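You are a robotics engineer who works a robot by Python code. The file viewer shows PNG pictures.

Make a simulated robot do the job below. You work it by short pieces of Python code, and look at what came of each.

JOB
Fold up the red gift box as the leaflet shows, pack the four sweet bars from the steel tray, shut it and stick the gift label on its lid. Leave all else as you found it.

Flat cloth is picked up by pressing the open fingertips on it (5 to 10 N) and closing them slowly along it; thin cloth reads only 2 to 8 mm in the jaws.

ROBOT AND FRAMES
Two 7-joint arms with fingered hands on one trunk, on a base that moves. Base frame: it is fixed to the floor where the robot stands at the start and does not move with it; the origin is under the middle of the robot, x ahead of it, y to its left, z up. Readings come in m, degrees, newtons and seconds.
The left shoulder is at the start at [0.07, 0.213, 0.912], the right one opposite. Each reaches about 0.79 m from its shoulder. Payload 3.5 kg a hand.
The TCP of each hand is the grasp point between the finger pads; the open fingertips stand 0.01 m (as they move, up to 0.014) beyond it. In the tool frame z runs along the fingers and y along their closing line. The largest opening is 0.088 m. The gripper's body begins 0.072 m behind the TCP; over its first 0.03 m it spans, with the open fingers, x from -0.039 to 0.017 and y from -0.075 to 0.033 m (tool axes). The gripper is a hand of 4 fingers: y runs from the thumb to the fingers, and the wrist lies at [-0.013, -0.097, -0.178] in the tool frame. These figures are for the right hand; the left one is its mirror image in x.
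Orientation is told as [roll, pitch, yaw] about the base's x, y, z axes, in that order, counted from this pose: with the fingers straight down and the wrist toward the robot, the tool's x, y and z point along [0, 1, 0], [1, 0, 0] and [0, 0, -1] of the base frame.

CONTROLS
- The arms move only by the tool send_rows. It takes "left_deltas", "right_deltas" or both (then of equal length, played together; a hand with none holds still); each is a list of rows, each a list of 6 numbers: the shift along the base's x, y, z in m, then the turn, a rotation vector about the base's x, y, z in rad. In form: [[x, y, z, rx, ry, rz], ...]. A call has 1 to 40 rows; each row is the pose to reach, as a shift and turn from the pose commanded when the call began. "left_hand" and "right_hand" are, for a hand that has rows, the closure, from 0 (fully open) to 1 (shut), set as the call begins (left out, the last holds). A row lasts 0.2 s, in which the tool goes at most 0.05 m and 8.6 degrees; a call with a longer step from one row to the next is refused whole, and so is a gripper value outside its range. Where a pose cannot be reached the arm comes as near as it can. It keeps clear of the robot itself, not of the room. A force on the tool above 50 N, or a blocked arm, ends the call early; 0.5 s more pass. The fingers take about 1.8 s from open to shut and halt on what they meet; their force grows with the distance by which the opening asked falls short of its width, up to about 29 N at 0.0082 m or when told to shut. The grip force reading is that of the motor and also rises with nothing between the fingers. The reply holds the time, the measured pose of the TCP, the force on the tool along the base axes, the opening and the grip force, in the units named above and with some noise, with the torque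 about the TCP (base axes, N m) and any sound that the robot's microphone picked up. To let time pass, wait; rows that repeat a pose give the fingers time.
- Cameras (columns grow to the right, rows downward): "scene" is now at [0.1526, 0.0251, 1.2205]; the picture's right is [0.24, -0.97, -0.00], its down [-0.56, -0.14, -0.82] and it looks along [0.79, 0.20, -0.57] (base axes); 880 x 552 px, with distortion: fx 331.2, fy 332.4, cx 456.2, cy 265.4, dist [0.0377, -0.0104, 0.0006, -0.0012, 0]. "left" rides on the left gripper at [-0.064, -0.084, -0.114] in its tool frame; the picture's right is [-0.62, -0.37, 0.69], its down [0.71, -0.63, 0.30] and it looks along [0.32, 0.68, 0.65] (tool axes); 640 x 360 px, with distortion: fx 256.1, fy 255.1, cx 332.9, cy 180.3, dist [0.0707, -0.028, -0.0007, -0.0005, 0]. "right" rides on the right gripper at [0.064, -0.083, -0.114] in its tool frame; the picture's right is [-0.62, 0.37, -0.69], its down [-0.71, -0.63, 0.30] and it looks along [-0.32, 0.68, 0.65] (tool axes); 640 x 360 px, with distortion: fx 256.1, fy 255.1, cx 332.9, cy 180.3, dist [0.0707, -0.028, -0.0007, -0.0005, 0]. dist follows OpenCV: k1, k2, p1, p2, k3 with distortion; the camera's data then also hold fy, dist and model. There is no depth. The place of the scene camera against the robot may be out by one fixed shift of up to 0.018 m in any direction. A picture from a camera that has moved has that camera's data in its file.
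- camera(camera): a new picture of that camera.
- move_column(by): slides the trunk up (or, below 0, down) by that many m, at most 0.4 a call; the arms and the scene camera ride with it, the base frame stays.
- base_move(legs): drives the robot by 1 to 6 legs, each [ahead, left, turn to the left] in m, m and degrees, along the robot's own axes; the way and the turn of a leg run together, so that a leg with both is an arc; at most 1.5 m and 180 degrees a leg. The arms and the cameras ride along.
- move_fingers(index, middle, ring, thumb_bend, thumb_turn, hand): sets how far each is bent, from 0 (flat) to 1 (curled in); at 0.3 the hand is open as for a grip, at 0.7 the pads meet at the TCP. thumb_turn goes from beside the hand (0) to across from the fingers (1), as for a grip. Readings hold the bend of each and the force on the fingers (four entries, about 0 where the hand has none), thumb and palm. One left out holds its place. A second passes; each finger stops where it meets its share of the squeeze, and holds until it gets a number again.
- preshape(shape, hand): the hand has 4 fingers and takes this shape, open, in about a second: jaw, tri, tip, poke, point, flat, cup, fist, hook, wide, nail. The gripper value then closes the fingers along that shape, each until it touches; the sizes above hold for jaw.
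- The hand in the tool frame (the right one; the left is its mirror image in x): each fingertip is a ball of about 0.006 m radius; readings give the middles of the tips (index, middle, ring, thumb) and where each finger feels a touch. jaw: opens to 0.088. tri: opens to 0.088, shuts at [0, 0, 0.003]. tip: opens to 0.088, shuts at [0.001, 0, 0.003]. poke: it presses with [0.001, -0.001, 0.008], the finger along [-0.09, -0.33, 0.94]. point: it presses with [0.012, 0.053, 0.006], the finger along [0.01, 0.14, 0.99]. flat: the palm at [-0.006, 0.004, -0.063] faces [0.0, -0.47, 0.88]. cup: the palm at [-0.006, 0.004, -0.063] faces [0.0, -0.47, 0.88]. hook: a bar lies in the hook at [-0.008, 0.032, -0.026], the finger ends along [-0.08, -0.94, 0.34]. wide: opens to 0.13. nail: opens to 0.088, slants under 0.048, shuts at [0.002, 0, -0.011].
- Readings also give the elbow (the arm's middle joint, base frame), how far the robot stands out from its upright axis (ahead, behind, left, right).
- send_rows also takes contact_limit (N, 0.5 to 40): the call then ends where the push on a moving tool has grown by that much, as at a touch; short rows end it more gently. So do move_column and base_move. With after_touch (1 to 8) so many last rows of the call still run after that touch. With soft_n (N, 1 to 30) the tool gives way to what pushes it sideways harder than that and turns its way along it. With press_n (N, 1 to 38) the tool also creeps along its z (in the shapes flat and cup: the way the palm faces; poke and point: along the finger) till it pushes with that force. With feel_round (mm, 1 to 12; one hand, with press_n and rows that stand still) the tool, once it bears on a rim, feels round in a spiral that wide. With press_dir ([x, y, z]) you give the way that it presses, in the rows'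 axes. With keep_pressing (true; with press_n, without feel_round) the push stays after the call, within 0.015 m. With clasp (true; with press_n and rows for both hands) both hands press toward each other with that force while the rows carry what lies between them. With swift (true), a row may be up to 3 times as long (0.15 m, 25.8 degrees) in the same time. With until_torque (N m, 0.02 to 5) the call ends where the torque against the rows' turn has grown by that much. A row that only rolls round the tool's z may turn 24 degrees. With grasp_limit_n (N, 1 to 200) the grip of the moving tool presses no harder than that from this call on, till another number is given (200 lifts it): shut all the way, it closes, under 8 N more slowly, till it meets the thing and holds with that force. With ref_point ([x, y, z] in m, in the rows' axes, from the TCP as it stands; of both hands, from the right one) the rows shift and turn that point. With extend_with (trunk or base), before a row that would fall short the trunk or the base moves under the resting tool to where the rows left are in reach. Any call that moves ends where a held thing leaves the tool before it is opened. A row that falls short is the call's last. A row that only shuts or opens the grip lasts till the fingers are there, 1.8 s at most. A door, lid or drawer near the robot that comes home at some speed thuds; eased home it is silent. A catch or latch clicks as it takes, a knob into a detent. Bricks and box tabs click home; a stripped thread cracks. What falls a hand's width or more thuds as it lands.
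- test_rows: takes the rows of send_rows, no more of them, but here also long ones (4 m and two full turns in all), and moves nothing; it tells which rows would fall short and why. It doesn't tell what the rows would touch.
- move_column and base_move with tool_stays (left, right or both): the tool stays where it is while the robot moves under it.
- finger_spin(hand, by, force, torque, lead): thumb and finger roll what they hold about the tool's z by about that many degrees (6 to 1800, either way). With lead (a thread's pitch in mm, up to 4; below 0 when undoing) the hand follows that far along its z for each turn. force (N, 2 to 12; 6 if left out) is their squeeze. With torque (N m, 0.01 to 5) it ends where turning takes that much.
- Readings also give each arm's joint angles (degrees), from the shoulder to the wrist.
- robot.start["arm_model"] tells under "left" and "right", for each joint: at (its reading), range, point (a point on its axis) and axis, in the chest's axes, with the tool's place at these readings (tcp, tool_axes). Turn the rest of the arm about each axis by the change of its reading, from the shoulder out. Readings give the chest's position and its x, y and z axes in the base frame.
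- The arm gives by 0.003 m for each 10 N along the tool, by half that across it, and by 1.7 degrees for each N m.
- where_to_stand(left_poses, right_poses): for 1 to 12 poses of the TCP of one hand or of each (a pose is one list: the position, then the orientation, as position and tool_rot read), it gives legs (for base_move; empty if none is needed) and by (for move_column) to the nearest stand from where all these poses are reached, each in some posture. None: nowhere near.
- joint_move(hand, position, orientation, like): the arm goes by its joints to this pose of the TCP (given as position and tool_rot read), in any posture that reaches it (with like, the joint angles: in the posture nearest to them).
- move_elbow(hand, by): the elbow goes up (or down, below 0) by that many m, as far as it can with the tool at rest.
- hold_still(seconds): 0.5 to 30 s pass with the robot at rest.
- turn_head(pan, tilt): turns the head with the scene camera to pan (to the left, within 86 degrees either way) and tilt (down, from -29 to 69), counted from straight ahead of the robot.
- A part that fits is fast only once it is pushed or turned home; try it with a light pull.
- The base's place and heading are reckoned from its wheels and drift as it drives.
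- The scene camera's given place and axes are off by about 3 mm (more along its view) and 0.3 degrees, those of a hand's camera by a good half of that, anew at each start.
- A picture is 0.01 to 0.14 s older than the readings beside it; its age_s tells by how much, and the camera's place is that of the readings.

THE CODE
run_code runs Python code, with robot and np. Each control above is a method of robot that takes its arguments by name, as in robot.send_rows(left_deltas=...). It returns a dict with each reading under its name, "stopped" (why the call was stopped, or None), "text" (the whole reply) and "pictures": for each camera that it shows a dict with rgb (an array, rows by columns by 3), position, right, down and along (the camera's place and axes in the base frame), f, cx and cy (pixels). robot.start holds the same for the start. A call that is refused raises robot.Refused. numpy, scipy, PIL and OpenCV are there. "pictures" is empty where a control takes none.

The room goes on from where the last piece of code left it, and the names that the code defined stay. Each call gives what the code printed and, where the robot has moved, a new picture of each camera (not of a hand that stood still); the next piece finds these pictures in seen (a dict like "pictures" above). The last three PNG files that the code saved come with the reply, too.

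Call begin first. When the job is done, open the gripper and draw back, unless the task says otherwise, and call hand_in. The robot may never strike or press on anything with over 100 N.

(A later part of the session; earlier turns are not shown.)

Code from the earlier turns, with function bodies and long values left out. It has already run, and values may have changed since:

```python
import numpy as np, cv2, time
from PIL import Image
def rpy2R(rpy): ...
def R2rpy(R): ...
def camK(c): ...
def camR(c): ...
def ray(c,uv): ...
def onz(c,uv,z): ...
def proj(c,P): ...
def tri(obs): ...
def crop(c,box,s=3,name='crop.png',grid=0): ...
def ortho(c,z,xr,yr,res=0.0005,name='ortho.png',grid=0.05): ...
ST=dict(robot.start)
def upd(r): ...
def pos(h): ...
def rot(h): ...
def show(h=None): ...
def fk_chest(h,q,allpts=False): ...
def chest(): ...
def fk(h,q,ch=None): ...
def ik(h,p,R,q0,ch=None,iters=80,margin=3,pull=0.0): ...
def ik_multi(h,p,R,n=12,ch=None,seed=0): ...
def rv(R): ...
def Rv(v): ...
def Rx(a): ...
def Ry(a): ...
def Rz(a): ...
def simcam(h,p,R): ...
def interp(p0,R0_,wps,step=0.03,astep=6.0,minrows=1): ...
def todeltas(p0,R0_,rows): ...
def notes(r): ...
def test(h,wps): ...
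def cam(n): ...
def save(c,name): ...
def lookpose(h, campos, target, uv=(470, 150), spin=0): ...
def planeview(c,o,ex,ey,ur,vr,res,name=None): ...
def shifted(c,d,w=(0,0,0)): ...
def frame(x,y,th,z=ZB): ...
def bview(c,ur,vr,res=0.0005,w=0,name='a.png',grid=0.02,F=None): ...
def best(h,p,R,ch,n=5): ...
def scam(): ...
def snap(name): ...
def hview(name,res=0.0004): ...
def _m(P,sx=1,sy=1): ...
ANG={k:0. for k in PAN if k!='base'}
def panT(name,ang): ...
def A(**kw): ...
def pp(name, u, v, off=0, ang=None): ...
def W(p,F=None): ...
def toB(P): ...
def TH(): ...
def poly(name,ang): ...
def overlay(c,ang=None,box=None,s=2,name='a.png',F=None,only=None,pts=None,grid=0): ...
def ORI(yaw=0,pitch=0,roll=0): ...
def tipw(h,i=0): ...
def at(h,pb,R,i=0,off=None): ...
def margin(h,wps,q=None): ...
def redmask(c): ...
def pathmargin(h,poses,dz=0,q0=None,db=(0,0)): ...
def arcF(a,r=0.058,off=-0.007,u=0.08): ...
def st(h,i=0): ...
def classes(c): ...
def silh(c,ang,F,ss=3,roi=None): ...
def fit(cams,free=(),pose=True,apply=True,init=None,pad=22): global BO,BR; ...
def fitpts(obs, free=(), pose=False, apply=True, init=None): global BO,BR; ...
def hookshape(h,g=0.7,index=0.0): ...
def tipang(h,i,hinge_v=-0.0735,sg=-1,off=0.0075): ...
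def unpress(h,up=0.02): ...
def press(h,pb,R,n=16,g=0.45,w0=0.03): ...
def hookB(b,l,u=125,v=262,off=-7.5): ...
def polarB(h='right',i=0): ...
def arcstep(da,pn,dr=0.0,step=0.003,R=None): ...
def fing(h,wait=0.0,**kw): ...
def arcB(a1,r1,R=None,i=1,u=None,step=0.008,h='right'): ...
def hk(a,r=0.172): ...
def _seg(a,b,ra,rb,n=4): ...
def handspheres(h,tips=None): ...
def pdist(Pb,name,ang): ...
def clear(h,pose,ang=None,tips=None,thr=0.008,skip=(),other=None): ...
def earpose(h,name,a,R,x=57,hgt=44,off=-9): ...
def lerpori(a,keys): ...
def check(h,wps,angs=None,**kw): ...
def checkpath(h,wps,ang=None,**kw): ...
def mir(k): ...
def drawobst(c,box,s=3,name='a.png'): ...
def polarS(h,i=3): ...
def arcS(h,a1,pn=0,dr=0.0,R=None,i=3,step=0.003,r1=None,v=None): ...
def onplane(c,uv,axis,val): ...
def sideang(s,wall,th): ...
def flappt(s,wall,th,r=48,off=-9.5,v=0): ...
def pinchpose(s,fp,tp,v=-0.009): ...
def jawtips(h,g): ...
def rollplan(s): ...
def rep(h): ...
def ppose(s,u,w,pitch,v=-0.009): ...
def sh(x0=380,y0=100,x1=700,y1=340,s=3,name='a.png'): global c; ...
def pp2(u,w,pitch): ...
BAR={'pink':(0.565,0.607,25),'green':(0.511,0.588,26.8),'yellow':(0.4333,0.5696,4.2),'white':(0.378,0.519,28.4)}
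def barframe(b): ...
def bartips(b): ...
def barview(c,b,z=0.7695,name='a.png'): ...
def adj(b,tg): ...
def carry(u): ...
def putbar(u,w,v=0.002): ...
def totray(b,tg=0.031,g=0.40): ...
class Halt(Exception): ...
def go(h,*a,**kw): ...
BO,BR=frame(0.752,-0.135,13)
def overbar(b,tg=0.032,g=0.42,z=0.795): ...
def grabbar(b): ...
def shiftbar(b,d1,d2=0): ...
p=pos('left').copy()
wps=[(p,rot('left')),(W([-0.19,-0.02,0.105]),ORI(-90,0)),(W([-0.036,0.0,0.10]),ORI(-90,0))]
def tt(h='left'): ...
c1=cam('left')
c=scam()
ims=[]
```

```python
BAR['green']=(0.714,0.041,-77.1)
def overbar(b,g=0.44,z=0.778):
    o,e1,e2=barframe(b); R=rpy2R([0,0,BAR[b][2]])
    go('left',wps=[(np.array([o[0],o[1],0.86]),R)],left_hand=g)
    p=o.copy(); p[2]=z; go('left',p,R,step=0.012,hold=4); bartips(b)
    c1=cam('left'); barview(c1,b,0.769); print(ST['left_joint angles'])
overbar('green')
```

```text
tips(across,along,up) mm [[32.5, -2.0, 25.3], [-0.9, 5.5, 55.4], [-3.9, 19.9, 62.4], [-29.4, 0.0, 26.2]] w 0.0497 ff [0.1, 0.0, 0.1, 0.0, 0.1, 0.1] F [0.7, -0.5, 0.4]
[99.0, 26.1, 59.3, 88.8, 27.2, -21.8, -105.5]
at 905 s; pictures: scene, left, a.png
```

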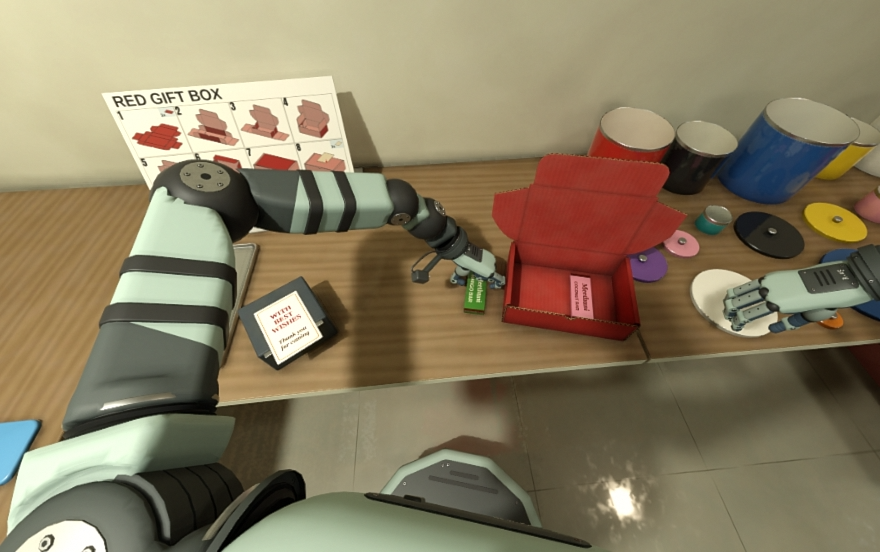

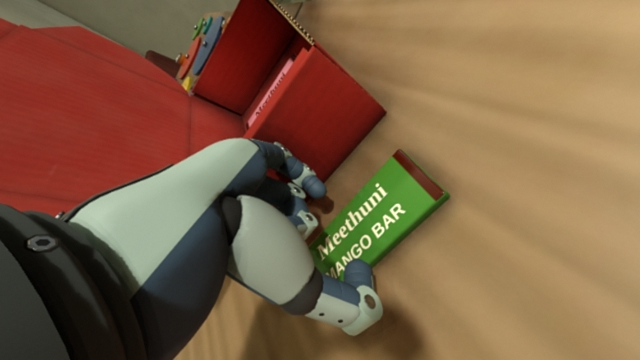

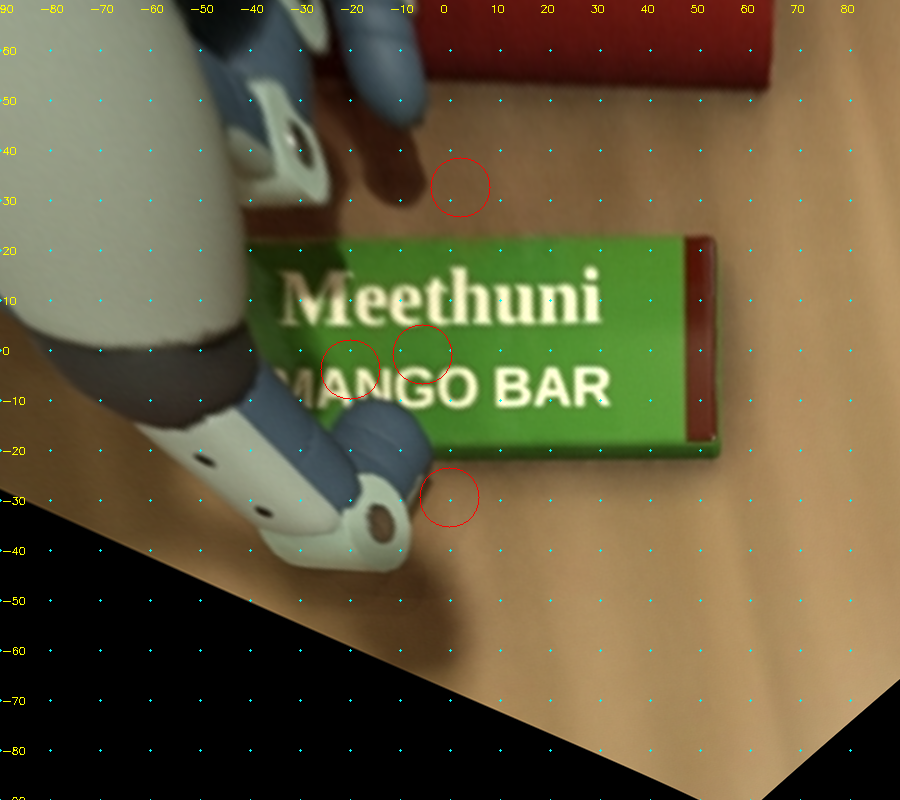

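```python
def grabbar(b,zf=0.760,F=6):
    o,e1,e2=barframe(b); m=(tipw('left',0)+tipw('left',3))/2
    p=pos('left')+(o-m)*[1,1,0]; go('left',p,hold=2)
    p[2]=zf-0.001; go('left',p,step=0.004,contact_limit=3.0,hold=0); bartips(b)
    go('left',hold=8,press_n=3); bartips(b)
    go('left',left_hand=1.0,grasp_limit_n=F,press_n=3,hold=8); bartips(b)
shiftbar('green',0.002,0.0015); grabbar('green')
go('left',pos('left')+[0,0,0.024],step=0.006); bartips('green')
c1=cam('left'); upd(robot.hold_still(seconds=5)); bartips('green'); c2=cam('left')
Image.fromarray(np.hstack([c1['rgb'][100:360,250:520],c2['rgb'][100:360,250:520]])).resize((1620,780),Image.LANCZOS).save('a.png')
```

```text
tips(across,along,up) mm [[28.1, -1.3, 4.8], [-5.3, 6.2, 34.9], [-8.3, 20.6, 41.9], [-33.8, 0.7, 5.7]] w 0.0497 ff [0.0, 0.0, 0.1, 0.1, 0.0, 0.0] F [0.7, 0.6, 0.8]
tips(across,along,up) mm [[29.9, 0.9, 6.5], [-3.1, 7.3, 35.0], [-6.1, 21.7, 41.9], [-31.0, 1.4, 7.1]] w 0.0497 ff [1.5, 0.0, 0.0, 0.0, 1.2, 0.0] F [-0.6, 0.0, 2.6]
tips(across,along,up) mm [[23.7, 0.1, 5.9], [-4.7, 8.2, 42.6], [-7.5, 21.4, 47.8], [-28.0, 0.4, 5.3]] w 0.039 ff [6.6, 0.0, 0.1, 0.0, 5.9, 0.1] F [0.9, 0.2, 2.5]
tips(across,along,up) mm [[24.8, 0.2, 27.8], [-3.2, 8.0, 65.9], [-4.3, 21.6, 71.2], [-26.9, 0.5, 27.2]] w 0.0384 ff [4.9, 0.1, 0.1, 0.0, 4.8, 0.1] F [-0.1, 0.3, -0.6]
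tips(across,along,up) mm [[24.8, 0.1, 27.6], [-3.2, 7.9, 65.7], [-4.3, 21.5, 71.0], [-26.9, 0.4, 27.0]] w 0.0384 ff [5.0, 0.0, 0.1, 0.0, 4.9, 0.1] F [-0.5, 0.9, 0.1]
at 918 s; pictures: scene, left, a.png
```

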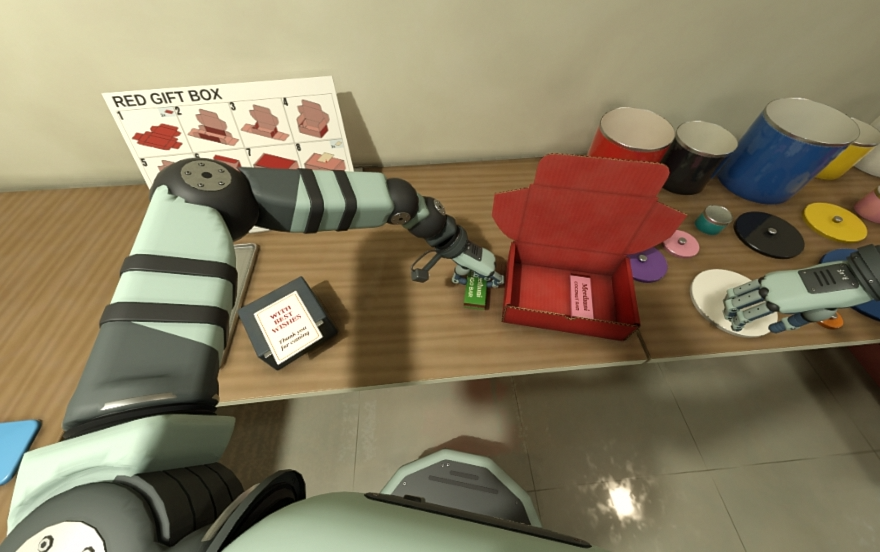

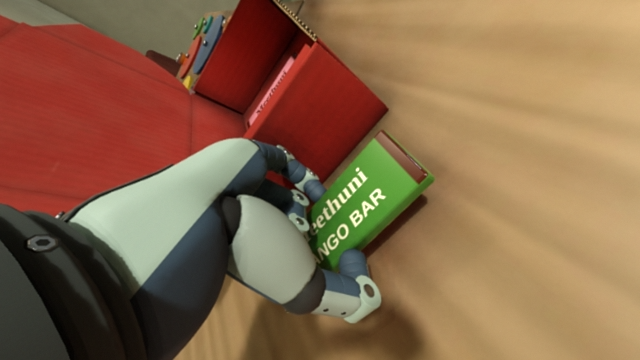

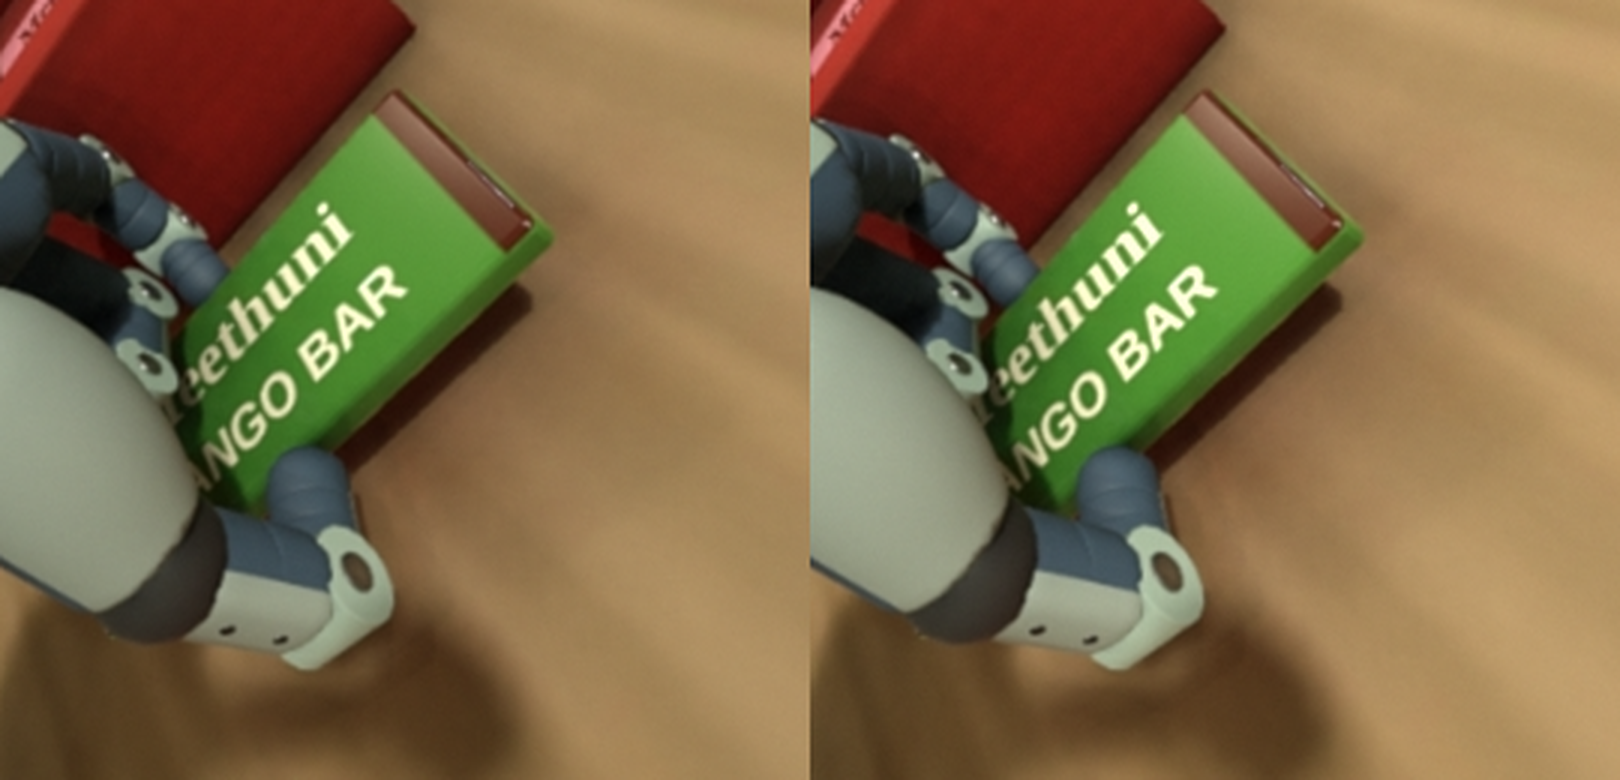

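```python
p0=pos('left').copy(); R0_=rot('left').copy()
go('left',wps=[(p0+[-0.02,0.06,0],rpy2R([0,0,-60])),(p0+[-0.04,0.12,0],rpy2R([0,0,-30])),(p0+[-0.02,0.06,0],rpy2R([0,0,-60])),(p0+[0,0.01,0],R0_)],step=0.014,astep=4); bartips('green')
c2=cam('left')
Image.fromarray(np.hstack([c1['rgb'][100:360,250:520],c2['rgb'][100:360,250:520]])).resize((1620,780),Image.LANCZOS).save('a.png')
c=scam(); fit([c],free=('lid',))
```

```text
tips(across,along,up) mm [[14.0, 1.3, 27.2], [-14.0, 9.1, 65.3], [-15.1, 22.6, 70.6], [-37.7, 1.6, 26.6]] w 0.0384 ff [5.0, 0.1, 0.0, 0.0, 4.9, 0.0] F [0.4, -0.2, -0.3]
fit: shift(box mm) [-1.2  0.4] turn -0.78 {'lid': np.float64(-14.0)} cost 328.2
at 924 s; pictures: scene, left, a.png
```

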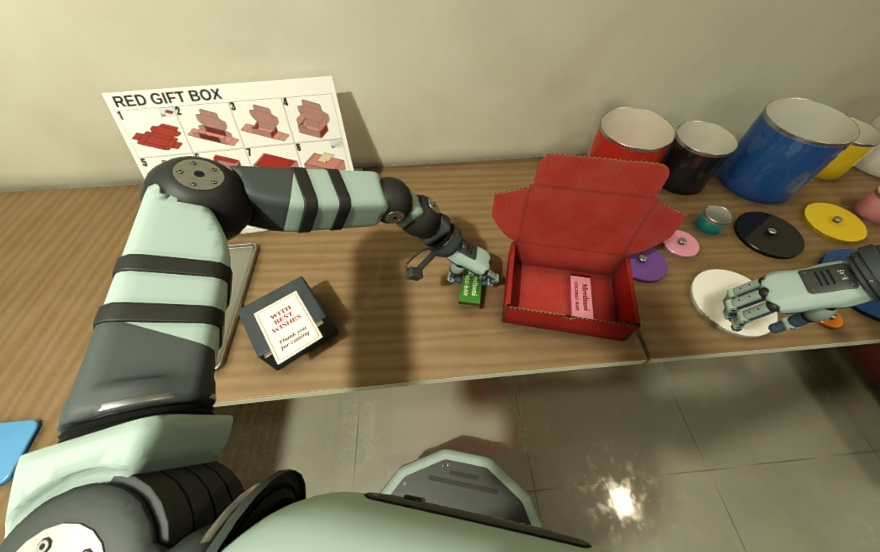

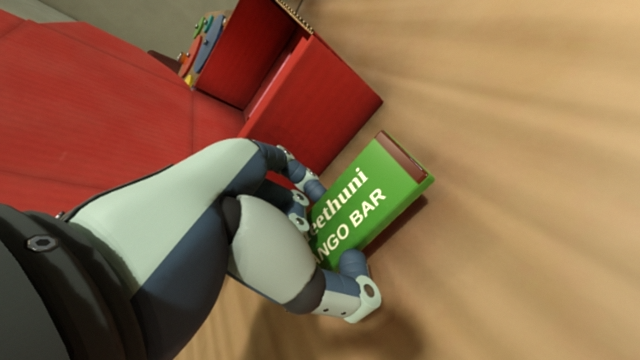

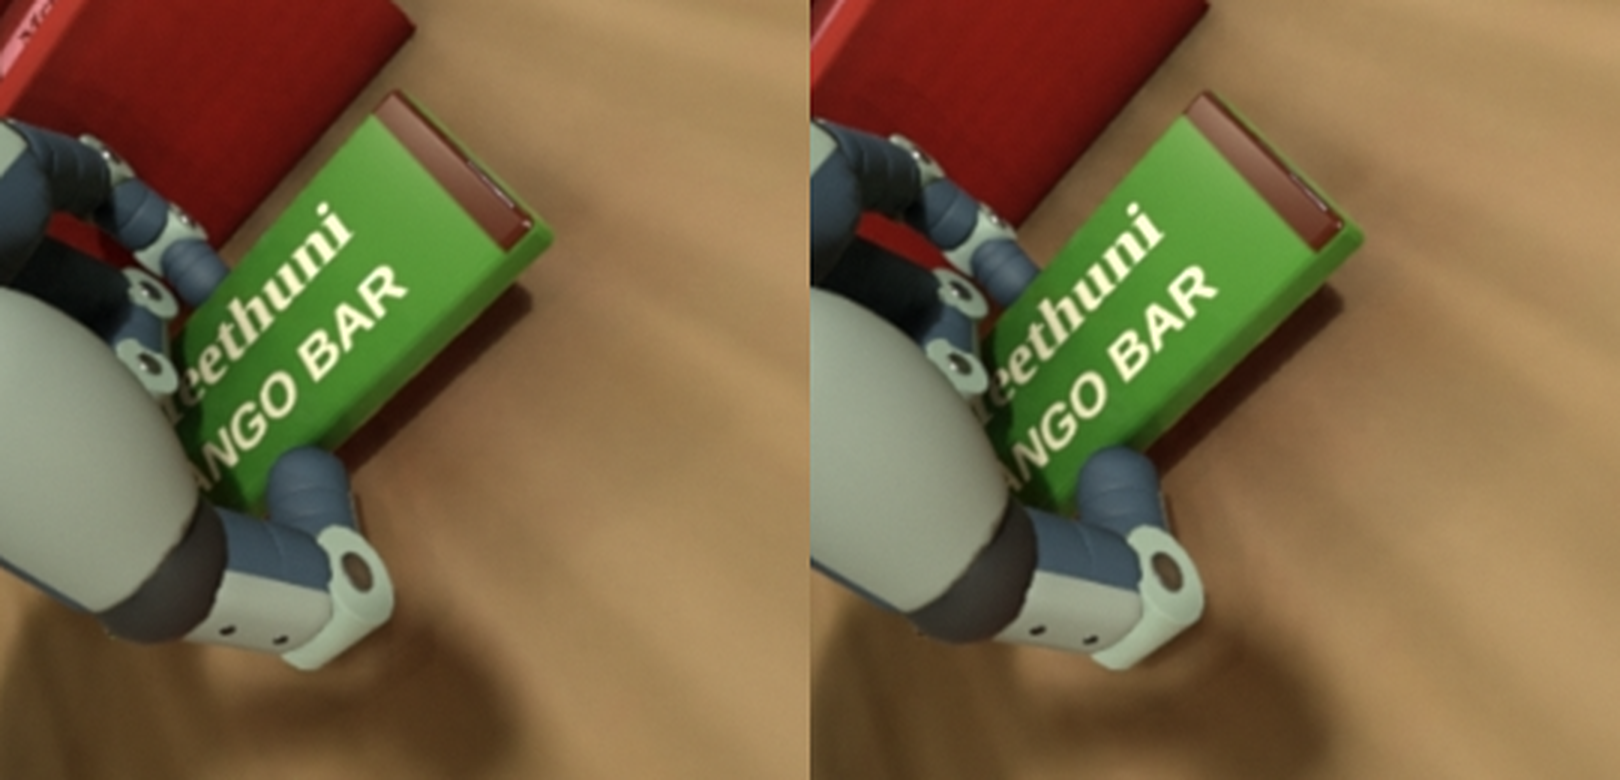

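```python
def nailtips(): return np.array([(tipw('left',i)-pos('left'))@rot('left') for i in range(4)])
u=-0.03
p=pos('left').copy(); p[2]=0.853
wps=[(p,rot('left')),(W([u,0.002,0.09]),ORI(-90,0))]
print(checkpath('left',wps+[(W([u,0.002,-0.004]),ORI(-90,0))],tips=nailtips(),thr=0.015))
go('left',wps=wps,step=0.014,astep=4)
def putbar(u,w,v=0.002):
    q=toB(pos('left')); assert abs(q[0]-u)<0.01 and abs(q[1]-v)<0.015 and ST['left_gripper_width']>0.03
    go('left',W([u,v,w+0.008]),ORI(-90,0),step=0.010,hold=2)
    r=go('left',W([u,v,w-0.002]),ORI(-90,0),step=0.002,contact_limit=2.5,hold=1); st('left'); print(toB(pos('left')))
    go('left',left_hand=0.44,hold=6); st('left')
    go('left',W([u,v,0.04]),step=0.008,hold=1); go('left',wps=[(W([u,-0.003,0.105]),ORI(-90,0)),(W([-0.113,-0.009,0.115]),ORI(-90,0))],step=0.025)
putbar(u,-0.004)
sh(440,100,740,360)
```

```text
({'index-SL': 13.6, 'thumbtip-base': 0.4, 'indextip-base': 1.3, 'index-base': 7.5, 'thumb-base': 3.9, 'thumbtip-table': 3.4, 'indextip-table': 4.3, 'thumb-table': 6.9, 'index-table': 10.5}, [51, 52, 45, 39, 32, 24, 23, 22, 21])
left ["stopped in row 7 (left hand): the force on the tool changed by as much as was asked; the commanded pose now lies on the row's line, as far along as the tool got"]
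left tip [-4.6  0.9  5.6] F [-0.7 -0.1  1.1] ff [6.5, 0.0, 0.0, 0.0, 5.1, 0.1] touch [[-0.0016, 0.0214, -0.0087], None, None, [-0.0025, -0.0214, -0.0104]] J [ 93  -2  59  63  25 -27 -98]
[-0.0298  0.0017 -0.0057]
left tip [1.1 1.6 7.9] F [ 0.5 -0.4  3.7] ff [0.1, 0.1, 0.1, 0.0, 3.8, 0.1] touch [None, None, None, [0.0024, -0.0279, -0.003]] J [ 94  -2  59  63  25 -27 -98]
at 938 s; pictures: scene, left, a.png
```

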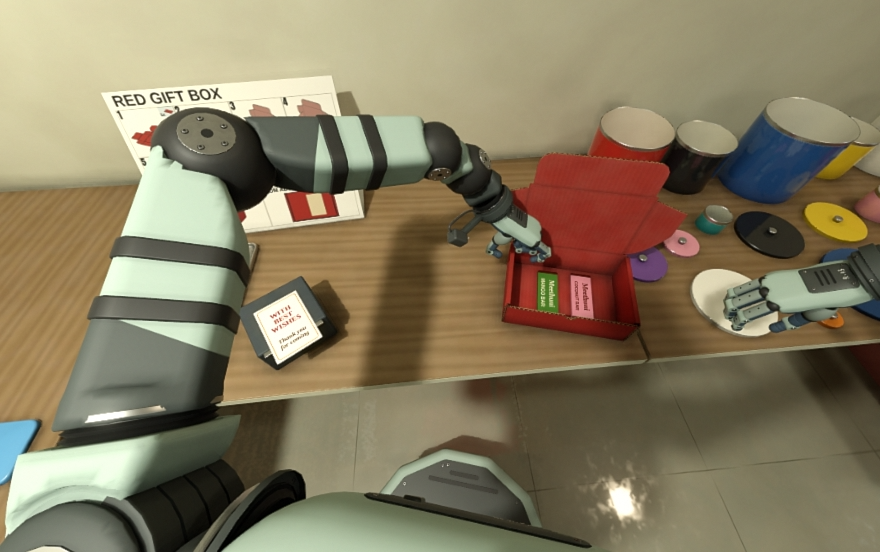

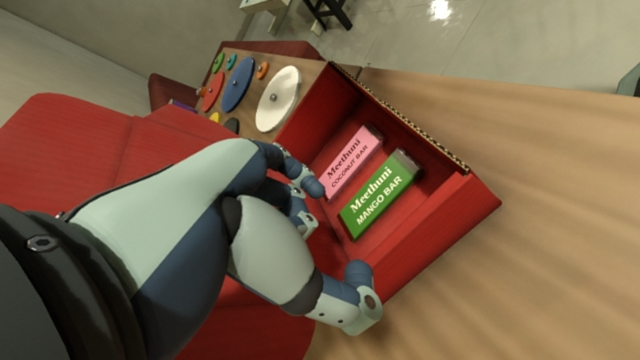

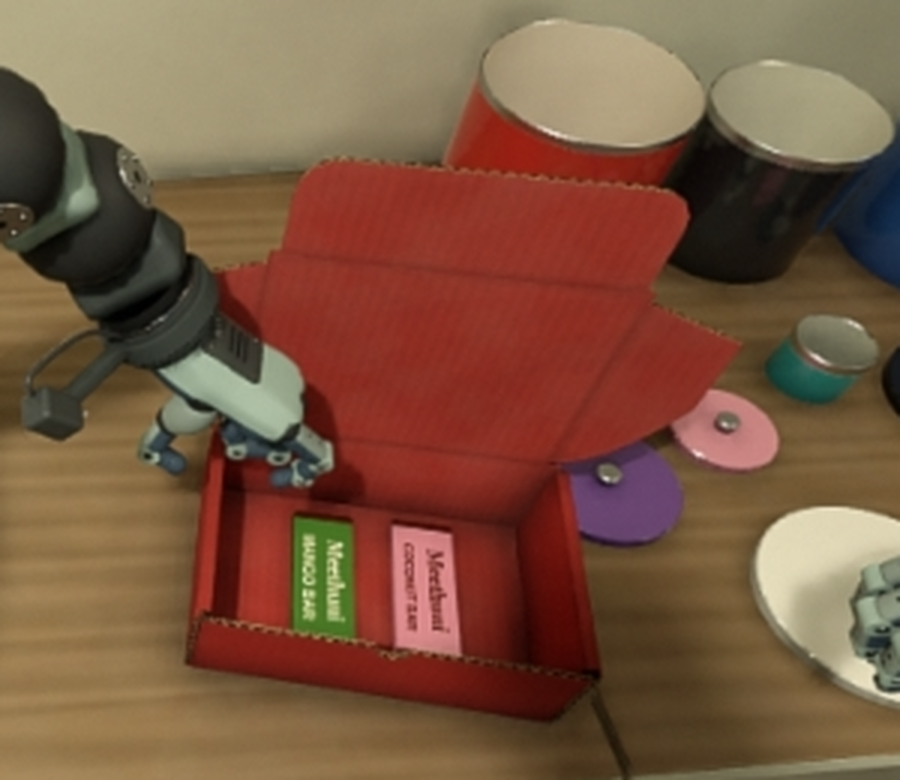

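```python
upd(robot.preshape(shape='tri',hand='left')); go('left',left_hand=0.6,hold=5)
c=scam(); fit([c],free=('lid',))
P1=ppose(-1,0.1125,0.11,0,-0.003); P2=ppose(-1,0.1125,0.036,0,-0.003)
go('left',wps=[P1]); go('left',wps=[P2],step=0.01); rep('left')
go('left',left_hand=0.8,hold=4,grasp_limit_n=10); rep('left')
go('left',left_hand=1.0,hold=7,grasp_limit_n=10); rep('left')
c=scam(); fit([c],free=('lid',)); print(BO,TH())
sh(440,100,740,360)
```

```text
fit: shift(box mm) [0.2 0.5] turn -0.36 {'lid': np.float64(-14.9)} cost 332.0
mid [-86.2   6.1  40.6] thumb [-134.1    0.2   40.3] w 0.0356 ff [0.0, 0.1, 9.4, 0.0, 0.0, 0.1] F [ 1.1 -0.4  9. ]
mid [-96.9   5.4  40.1] thumb [-127.9   -1.9   39.6] w 0.0159 ff [0.1, 0.0, 10.3, 0.0, 0.0, 0.1] F [-1.  -0.2 10.5]
mid [-106.6    6.7   37.3] thumb [-123.7   -1.4   38.5] w 0.0051 ff [4.7, 5.3, 0.0, 0.1, 10.9, 0.1] F [-0.5 -0.8  6.7]
fit: shift(box mm) [ 0.4 -0.5] turn 0.15 {'lid': np.float64(-14.5)} cost 343.9
[ 0.7608 -0.1326  0.763 ] 9.750707522197022
at 950 s; pictures: scene, left, a.png
```

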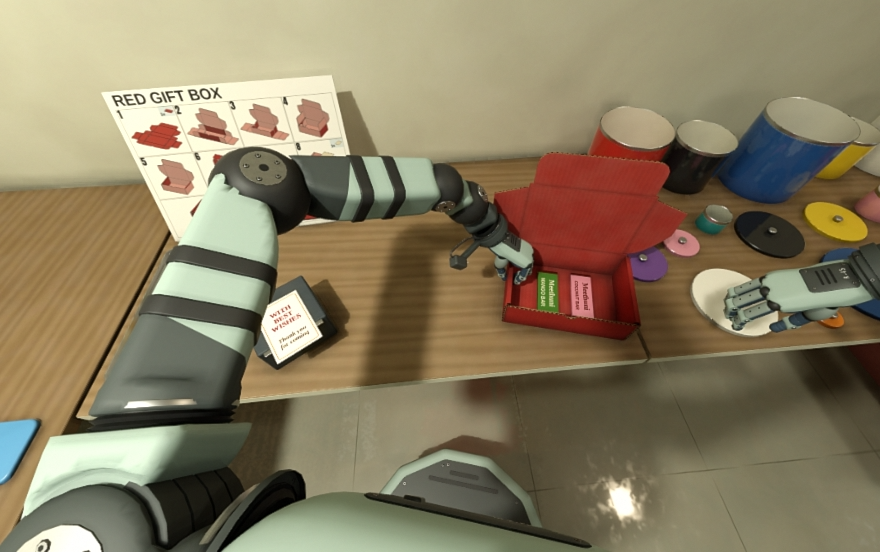

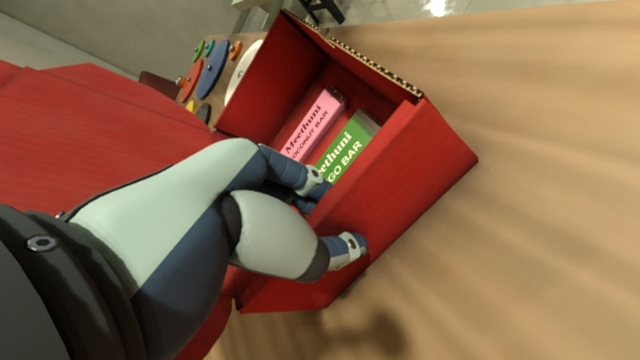

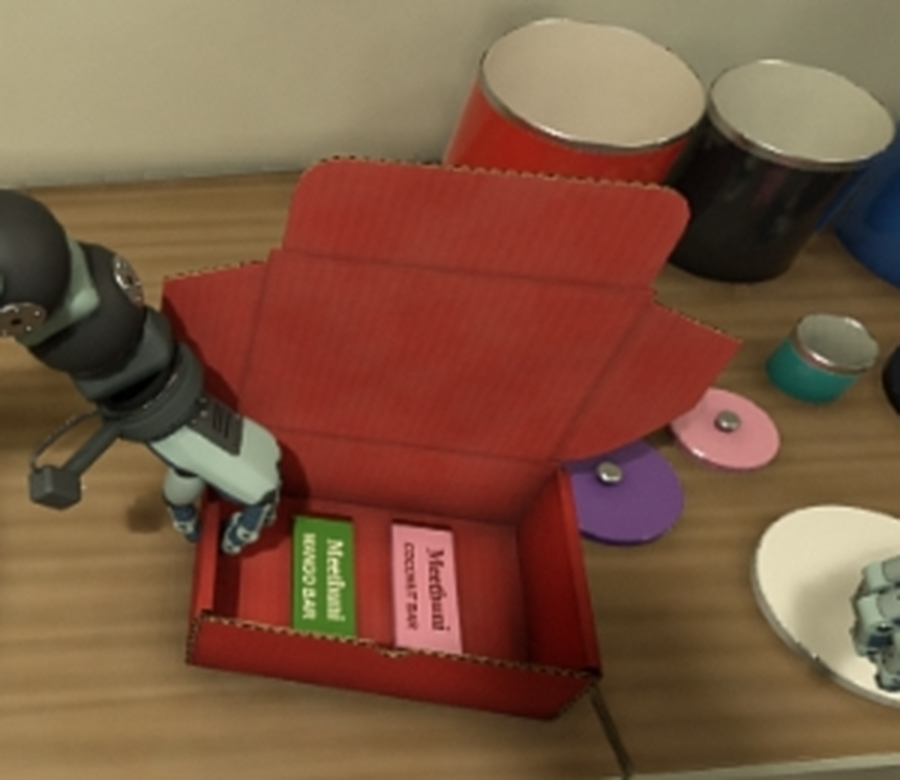

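```python
go('left',pos('left')+[0,0,0.0015],hold=3); rep('left')
def drag(h,x,y,th):
    global BO,BR
    tgt=np.array([x,y,0.763]); dth=np.radians(th-TH()); Rz_=np.array([[np.cos(dth),-np.sin(dth),0],[np.sin(dth),np.cos(dth),0],[0,0,1]])
    p1=tgt+Rz_@(pos(h)-BO); R1=Rz_@rot(h); print(margin(h,[(p1,R1)])[0])
    go(h,p1,R1,step=0.007); BO,BR=frame(x,y,th); rep(h)
drag('left',0.705,-0.005,10)
go('left',left_hand=0.6,hold=7); rep('left')
go('left',pos('left')+[0,0,0.09],step=0.012)
upd(robot.preshape(shape='nail',hand='left'))
go('left',W([-0.19,-0.03,0.13]),left_hand=0.44)
c=scam(); fit([c],free=('lid',)); print(BO,TH(),ANG['lid'])
overlay(c,ANG,(380,110,640,360),4,'a.png')
```

```text
mid [-106.8    7.5   37.5] thumb [-123.9   -0.5   38.7] w 0.0051 ff [4.5, 4.9, 0.1, 0.0, 10.9, 0.1] F [-1.2 -0.9  3.5]
[42, 48, 51, 48]
mid [-104.7    5.9   37.5] thumb [-121.5   -1.2   38.8] w 0.0055 ff [5.6, 5.5, 0.0, 0.0, 9.1, 0.0] F [2.  1.  2.3]
mid [-89.4   5.1  39.2] thumb [-137.6   -2.    39.7] w 0.0347 ff [0.0, 0.0, 10.2, 0.0, 0.0, 0.1] F [-2.3 -1.  10.6]
fit: shift(box mm) [1.4 1.5] turn 1.77 {'lid': np.float64(-5.4)} cost 373.1
[ 0.7068 -0.0061  0.763 ] 11.765119971486072 -5.384015886183311
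at 964 s; pictures: scene, left, a.png
```

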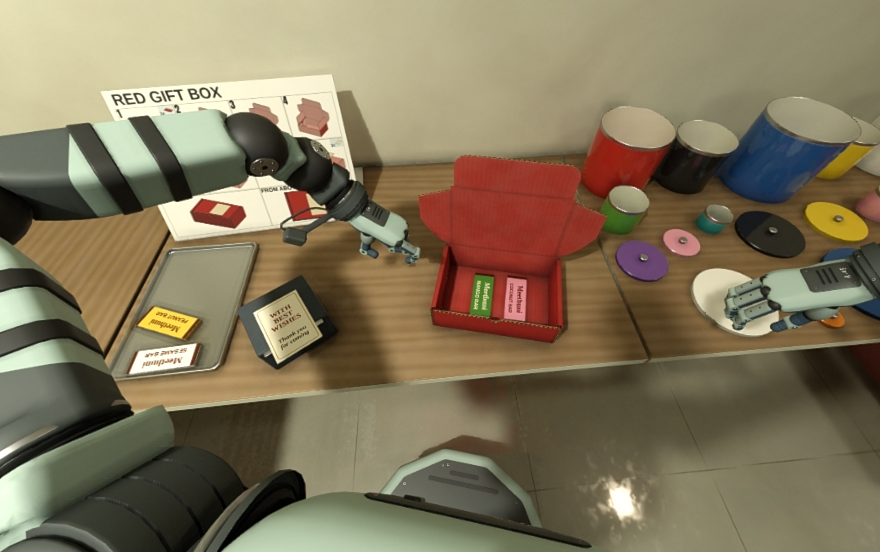

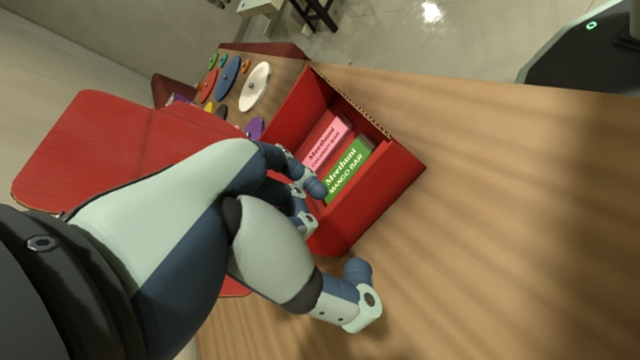

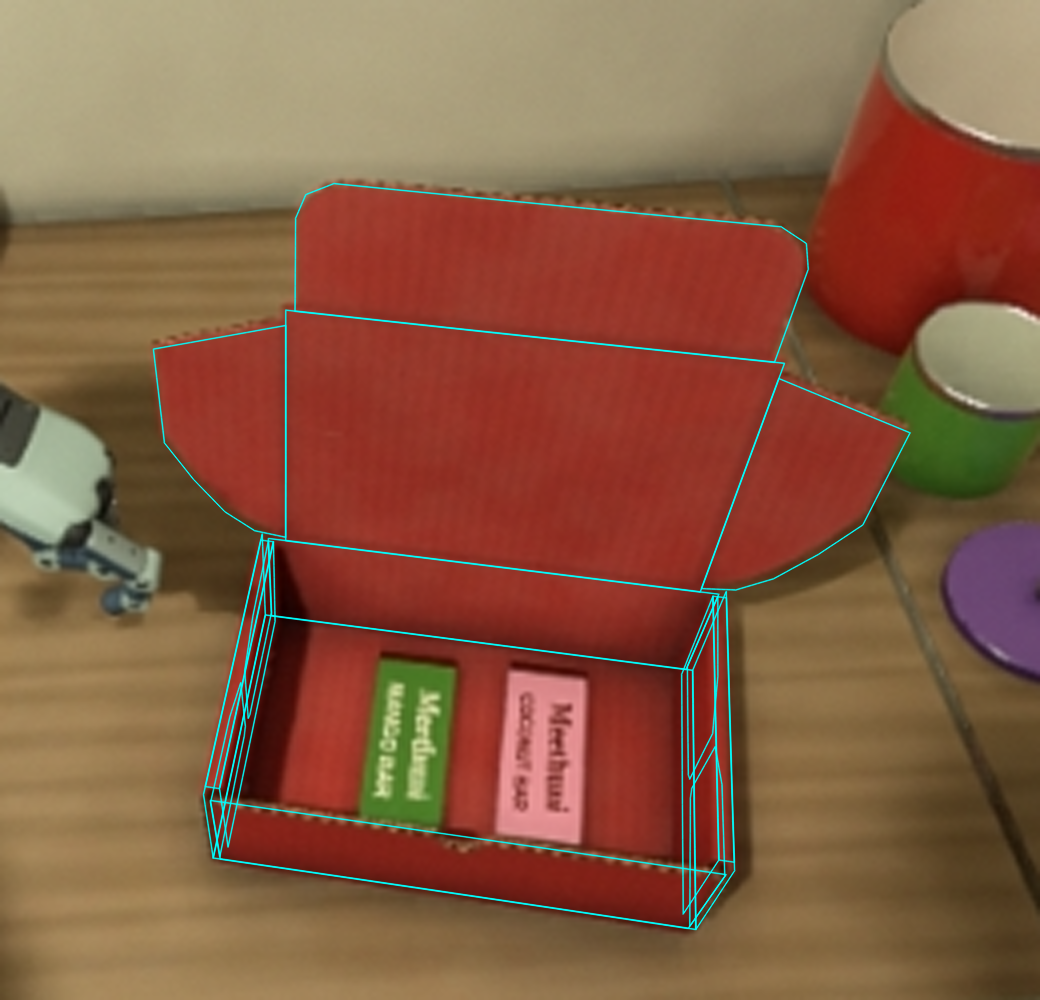

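```python
def totray(b,g=0.44):
    o,e1,e2=barframe(b)
    go('left',wps=[(W([-0.19,-0.03,0.135]),ORI(-90,0)),(np.array([0.59,0.36,0.90]),rpy2R([0,0,-25])),(np.array([0.52,0.53,0.885]),rpy2R([0,0,BAR[b][2]])),(np.array([o[0],o[1],0.86]),rpy2R([0,0,BAR[b][2]]))],step=0.025,astep=6,left_hand=g)
    overbar(b,g,0.781)
totray('yellow')
```

```text
tips(across,along,up) mm [[32.1, 1.2, 28.7], [-2.3, 8.5, 57.7], [-5.6, 21.4, 65.1], [-29.9, 1.3, 28.3]] w 0.0495 ff [0.0, 0.1, 0.0, 0.1, 0.0, 0.0] F [0.0, 0.0, -0.7]
[115.9, 112.1, 66.1, 84.2, 57.8, -10.7, -121.8]
at 973 s; pictures: scene, left, a.png
```

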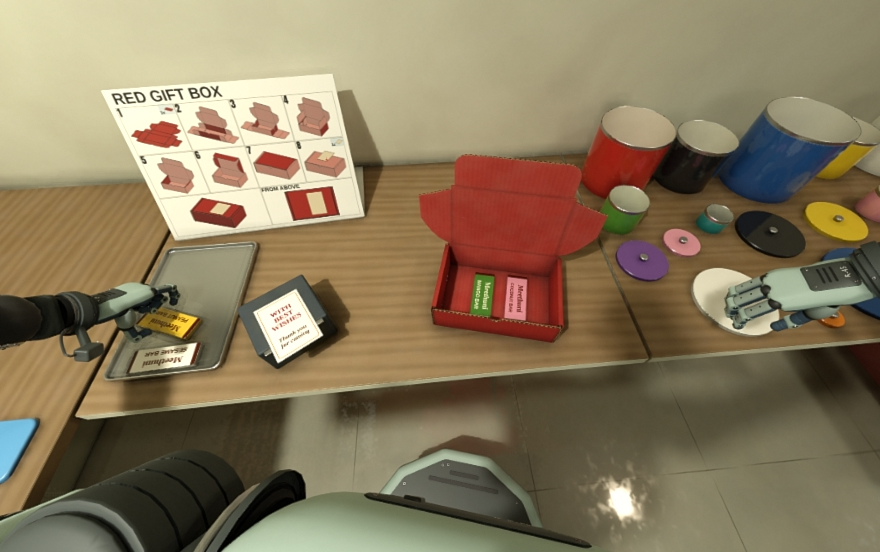

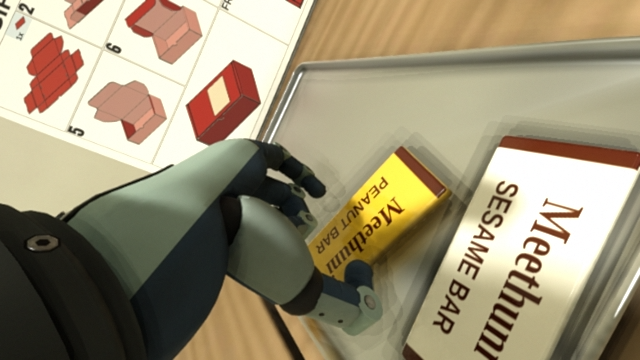

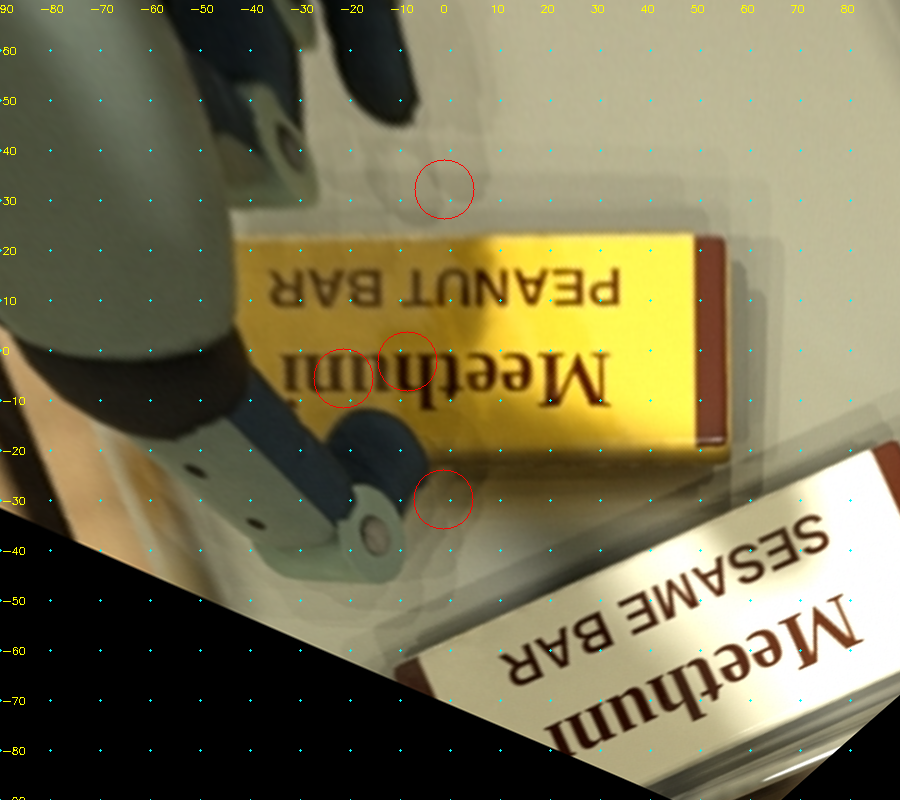

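```python
cW=cam('left')
shiftbar('yellow',0.002,0.0); grabbar('yellow',zf=0.763)
go('left',pos('left')+[0,0,0.024],step=0.006); bartips('yellow')
c1=cam('left'); upd(robot.hold_still(seconds=2)); bartips('yellow'); c2=cam('left')
Image.fromarray(np.hstack([c1['rgb'][100:360,250:520],c2['rgb'][100:360,250:520]])).resize((1620,780),Image.LANCZOS).save('a.png')
```

```text
tips(across,along,up) mm [[31.7, -0.3, 11.0], [-2.7, 7.1, 40.0], [-6.0, 20.0, 47.4], [-30.3, -0.1, 10.6]] w 0.0495 ff [0.0, 0.1, 0.1, 0.0, 0.0, 0.0] F [-0.6, -0.2, 0.0]
tips(across,along,up) mm [[31.3, 1.3, 9.5], [-3.1, 8.6, 38.5], [-6.4, 21.4, 46.0], [-30.2, 0.1, 9.8]] w 0.0492 ff [0.2, 0.0, 0.0, 0.1, 1.8, 0.1] F [0.8, 0.4, 2.1]
tips(across,along,up) mm [[24.7, -0.9, 8.9], [-3.8, 7.8, 45.9], [-4.9, 20.5, 52.0], [-24.4, -0.4, 9.8]] w 0.0386 ff [6.5, 0.1, 0.1, 0.0, 7.1, 0.0] F [-0.2, 1.2, 3.7]
tips(across,along,up) mm [[24.9, -0.6, 30.2], [-1.4, 7.9, 68.4], [-3.6, 21.1, 75.0], [-25.4, 0.1, 30.5]] w 0.0384 ff [4.6, 0.1, 0.0, 0.0, 4.7, 0.1] F [-0.5, -0.6, 0.4]
tips(across,along,up) mm [[24.9, -0.5, 30.2], [-1.4, 8.0, 68.4], [-3.6, 21.2, 75.0], [-25.4, 0.2, 30.5]] w 0.0384 ff [4.6, 0.0, 0.1, 0.0, 4.6, 0.0] F [1.3, 0.7, -0.4]
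at 983 s; pictures: scene, left, a.png
```

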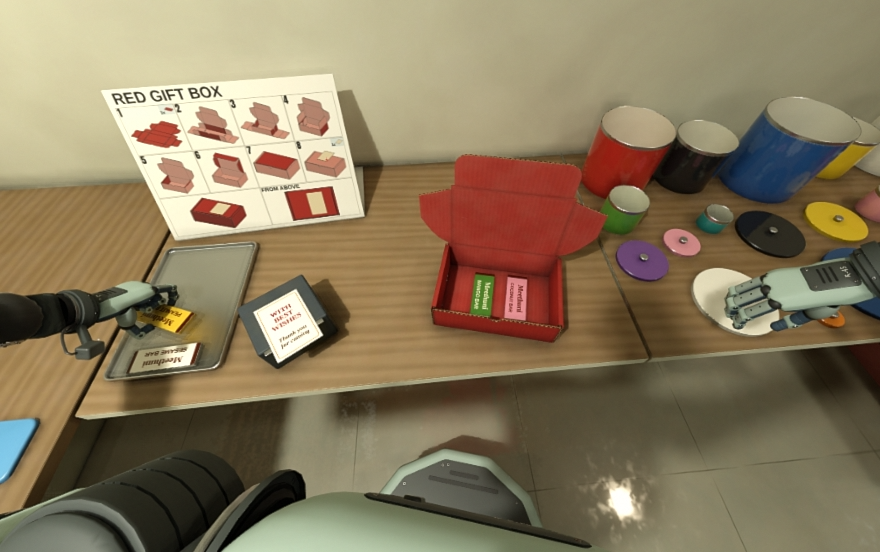

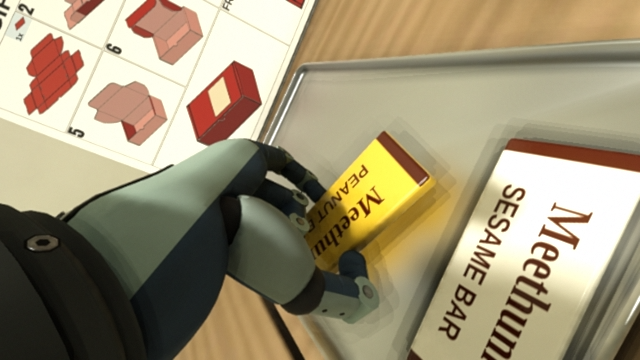

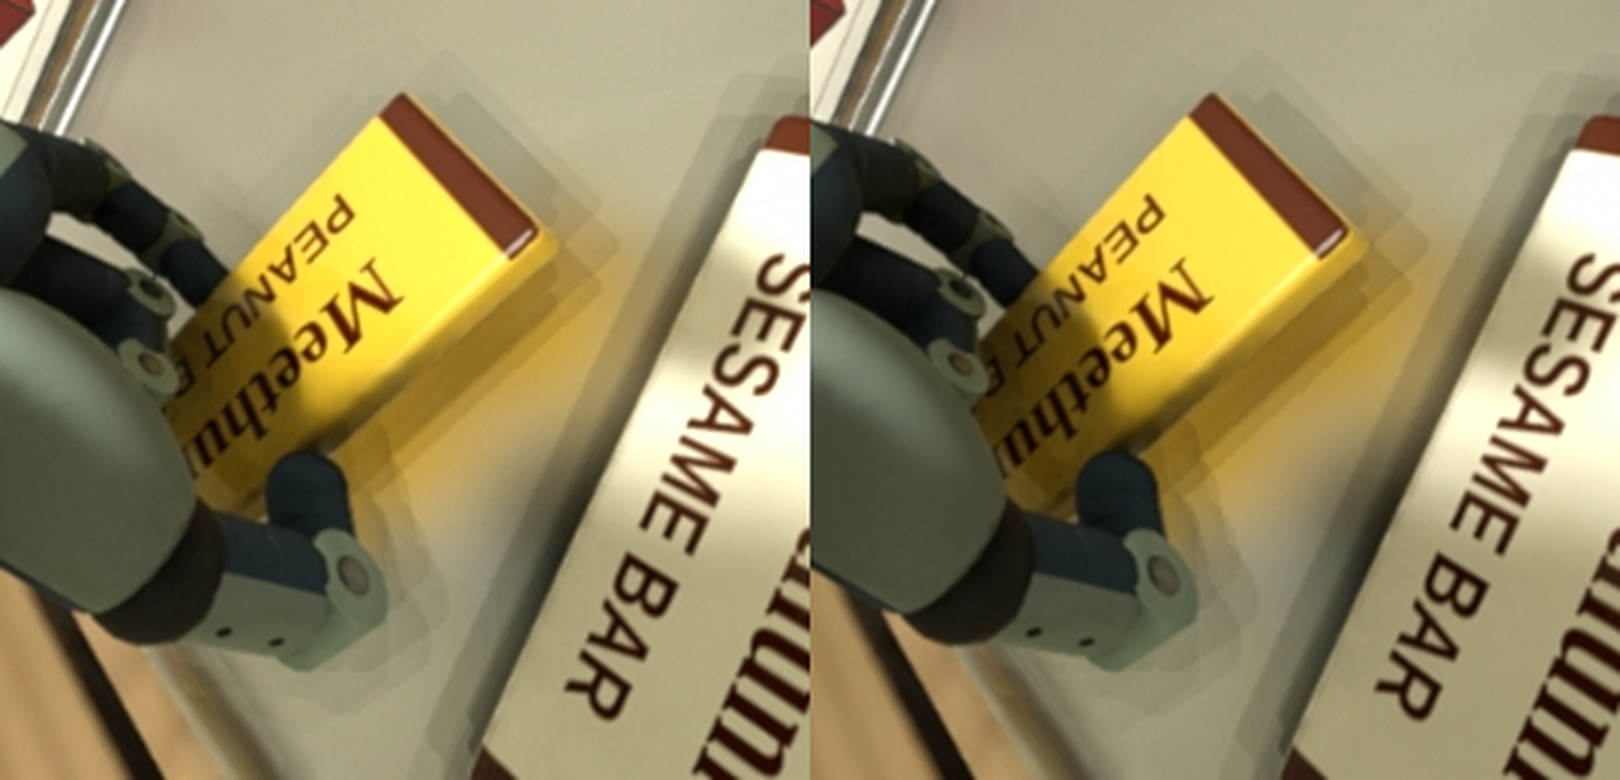

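```python
bview(c,(-0.13,0.13),(-0.09,0.09),0.0003,0.009,'b.png')
def carry(u):
    p=pos('left').copy(); p[2]=0.81
    return [(p,rot('left')),(np.array([0.53,0.56,0.85]),rpy2R([0,0,5])),(np.array([0.61,0.41,0.875]),rpy2R([0,0,-25])),(W([-0.19,-0.01,0.10]),ORI(-90,0)),(W([u,0.002,0.095]),ORI(-90,0))]
wps=carry(0.04); print(checkpath('left',wps,tips=nailtips(),thr=0.02))
go('left',wps=wps,step=0.016,astep=4); st('left')
```

```text
({}, [21, 22, 22, 23, 22, 22, 23, 24, 25, 26, 28, 30, 32, 33, 35, 37, 38, 39, 40, 41, 40])
left tip [ 63.6  -0.5 106.3] F [-0.4 -0.4 -1. ] ff [5.9, 0.0, 0.0, 0.0, 5.9, 0.1] touch [[-0.0015, 0.0218, -0.011], None, None, [0.0004, -0.0211, -0.0114]] J [101  18  76  88  42 -20 -99]
at 995 s; pictures: scene, left, b.png
```

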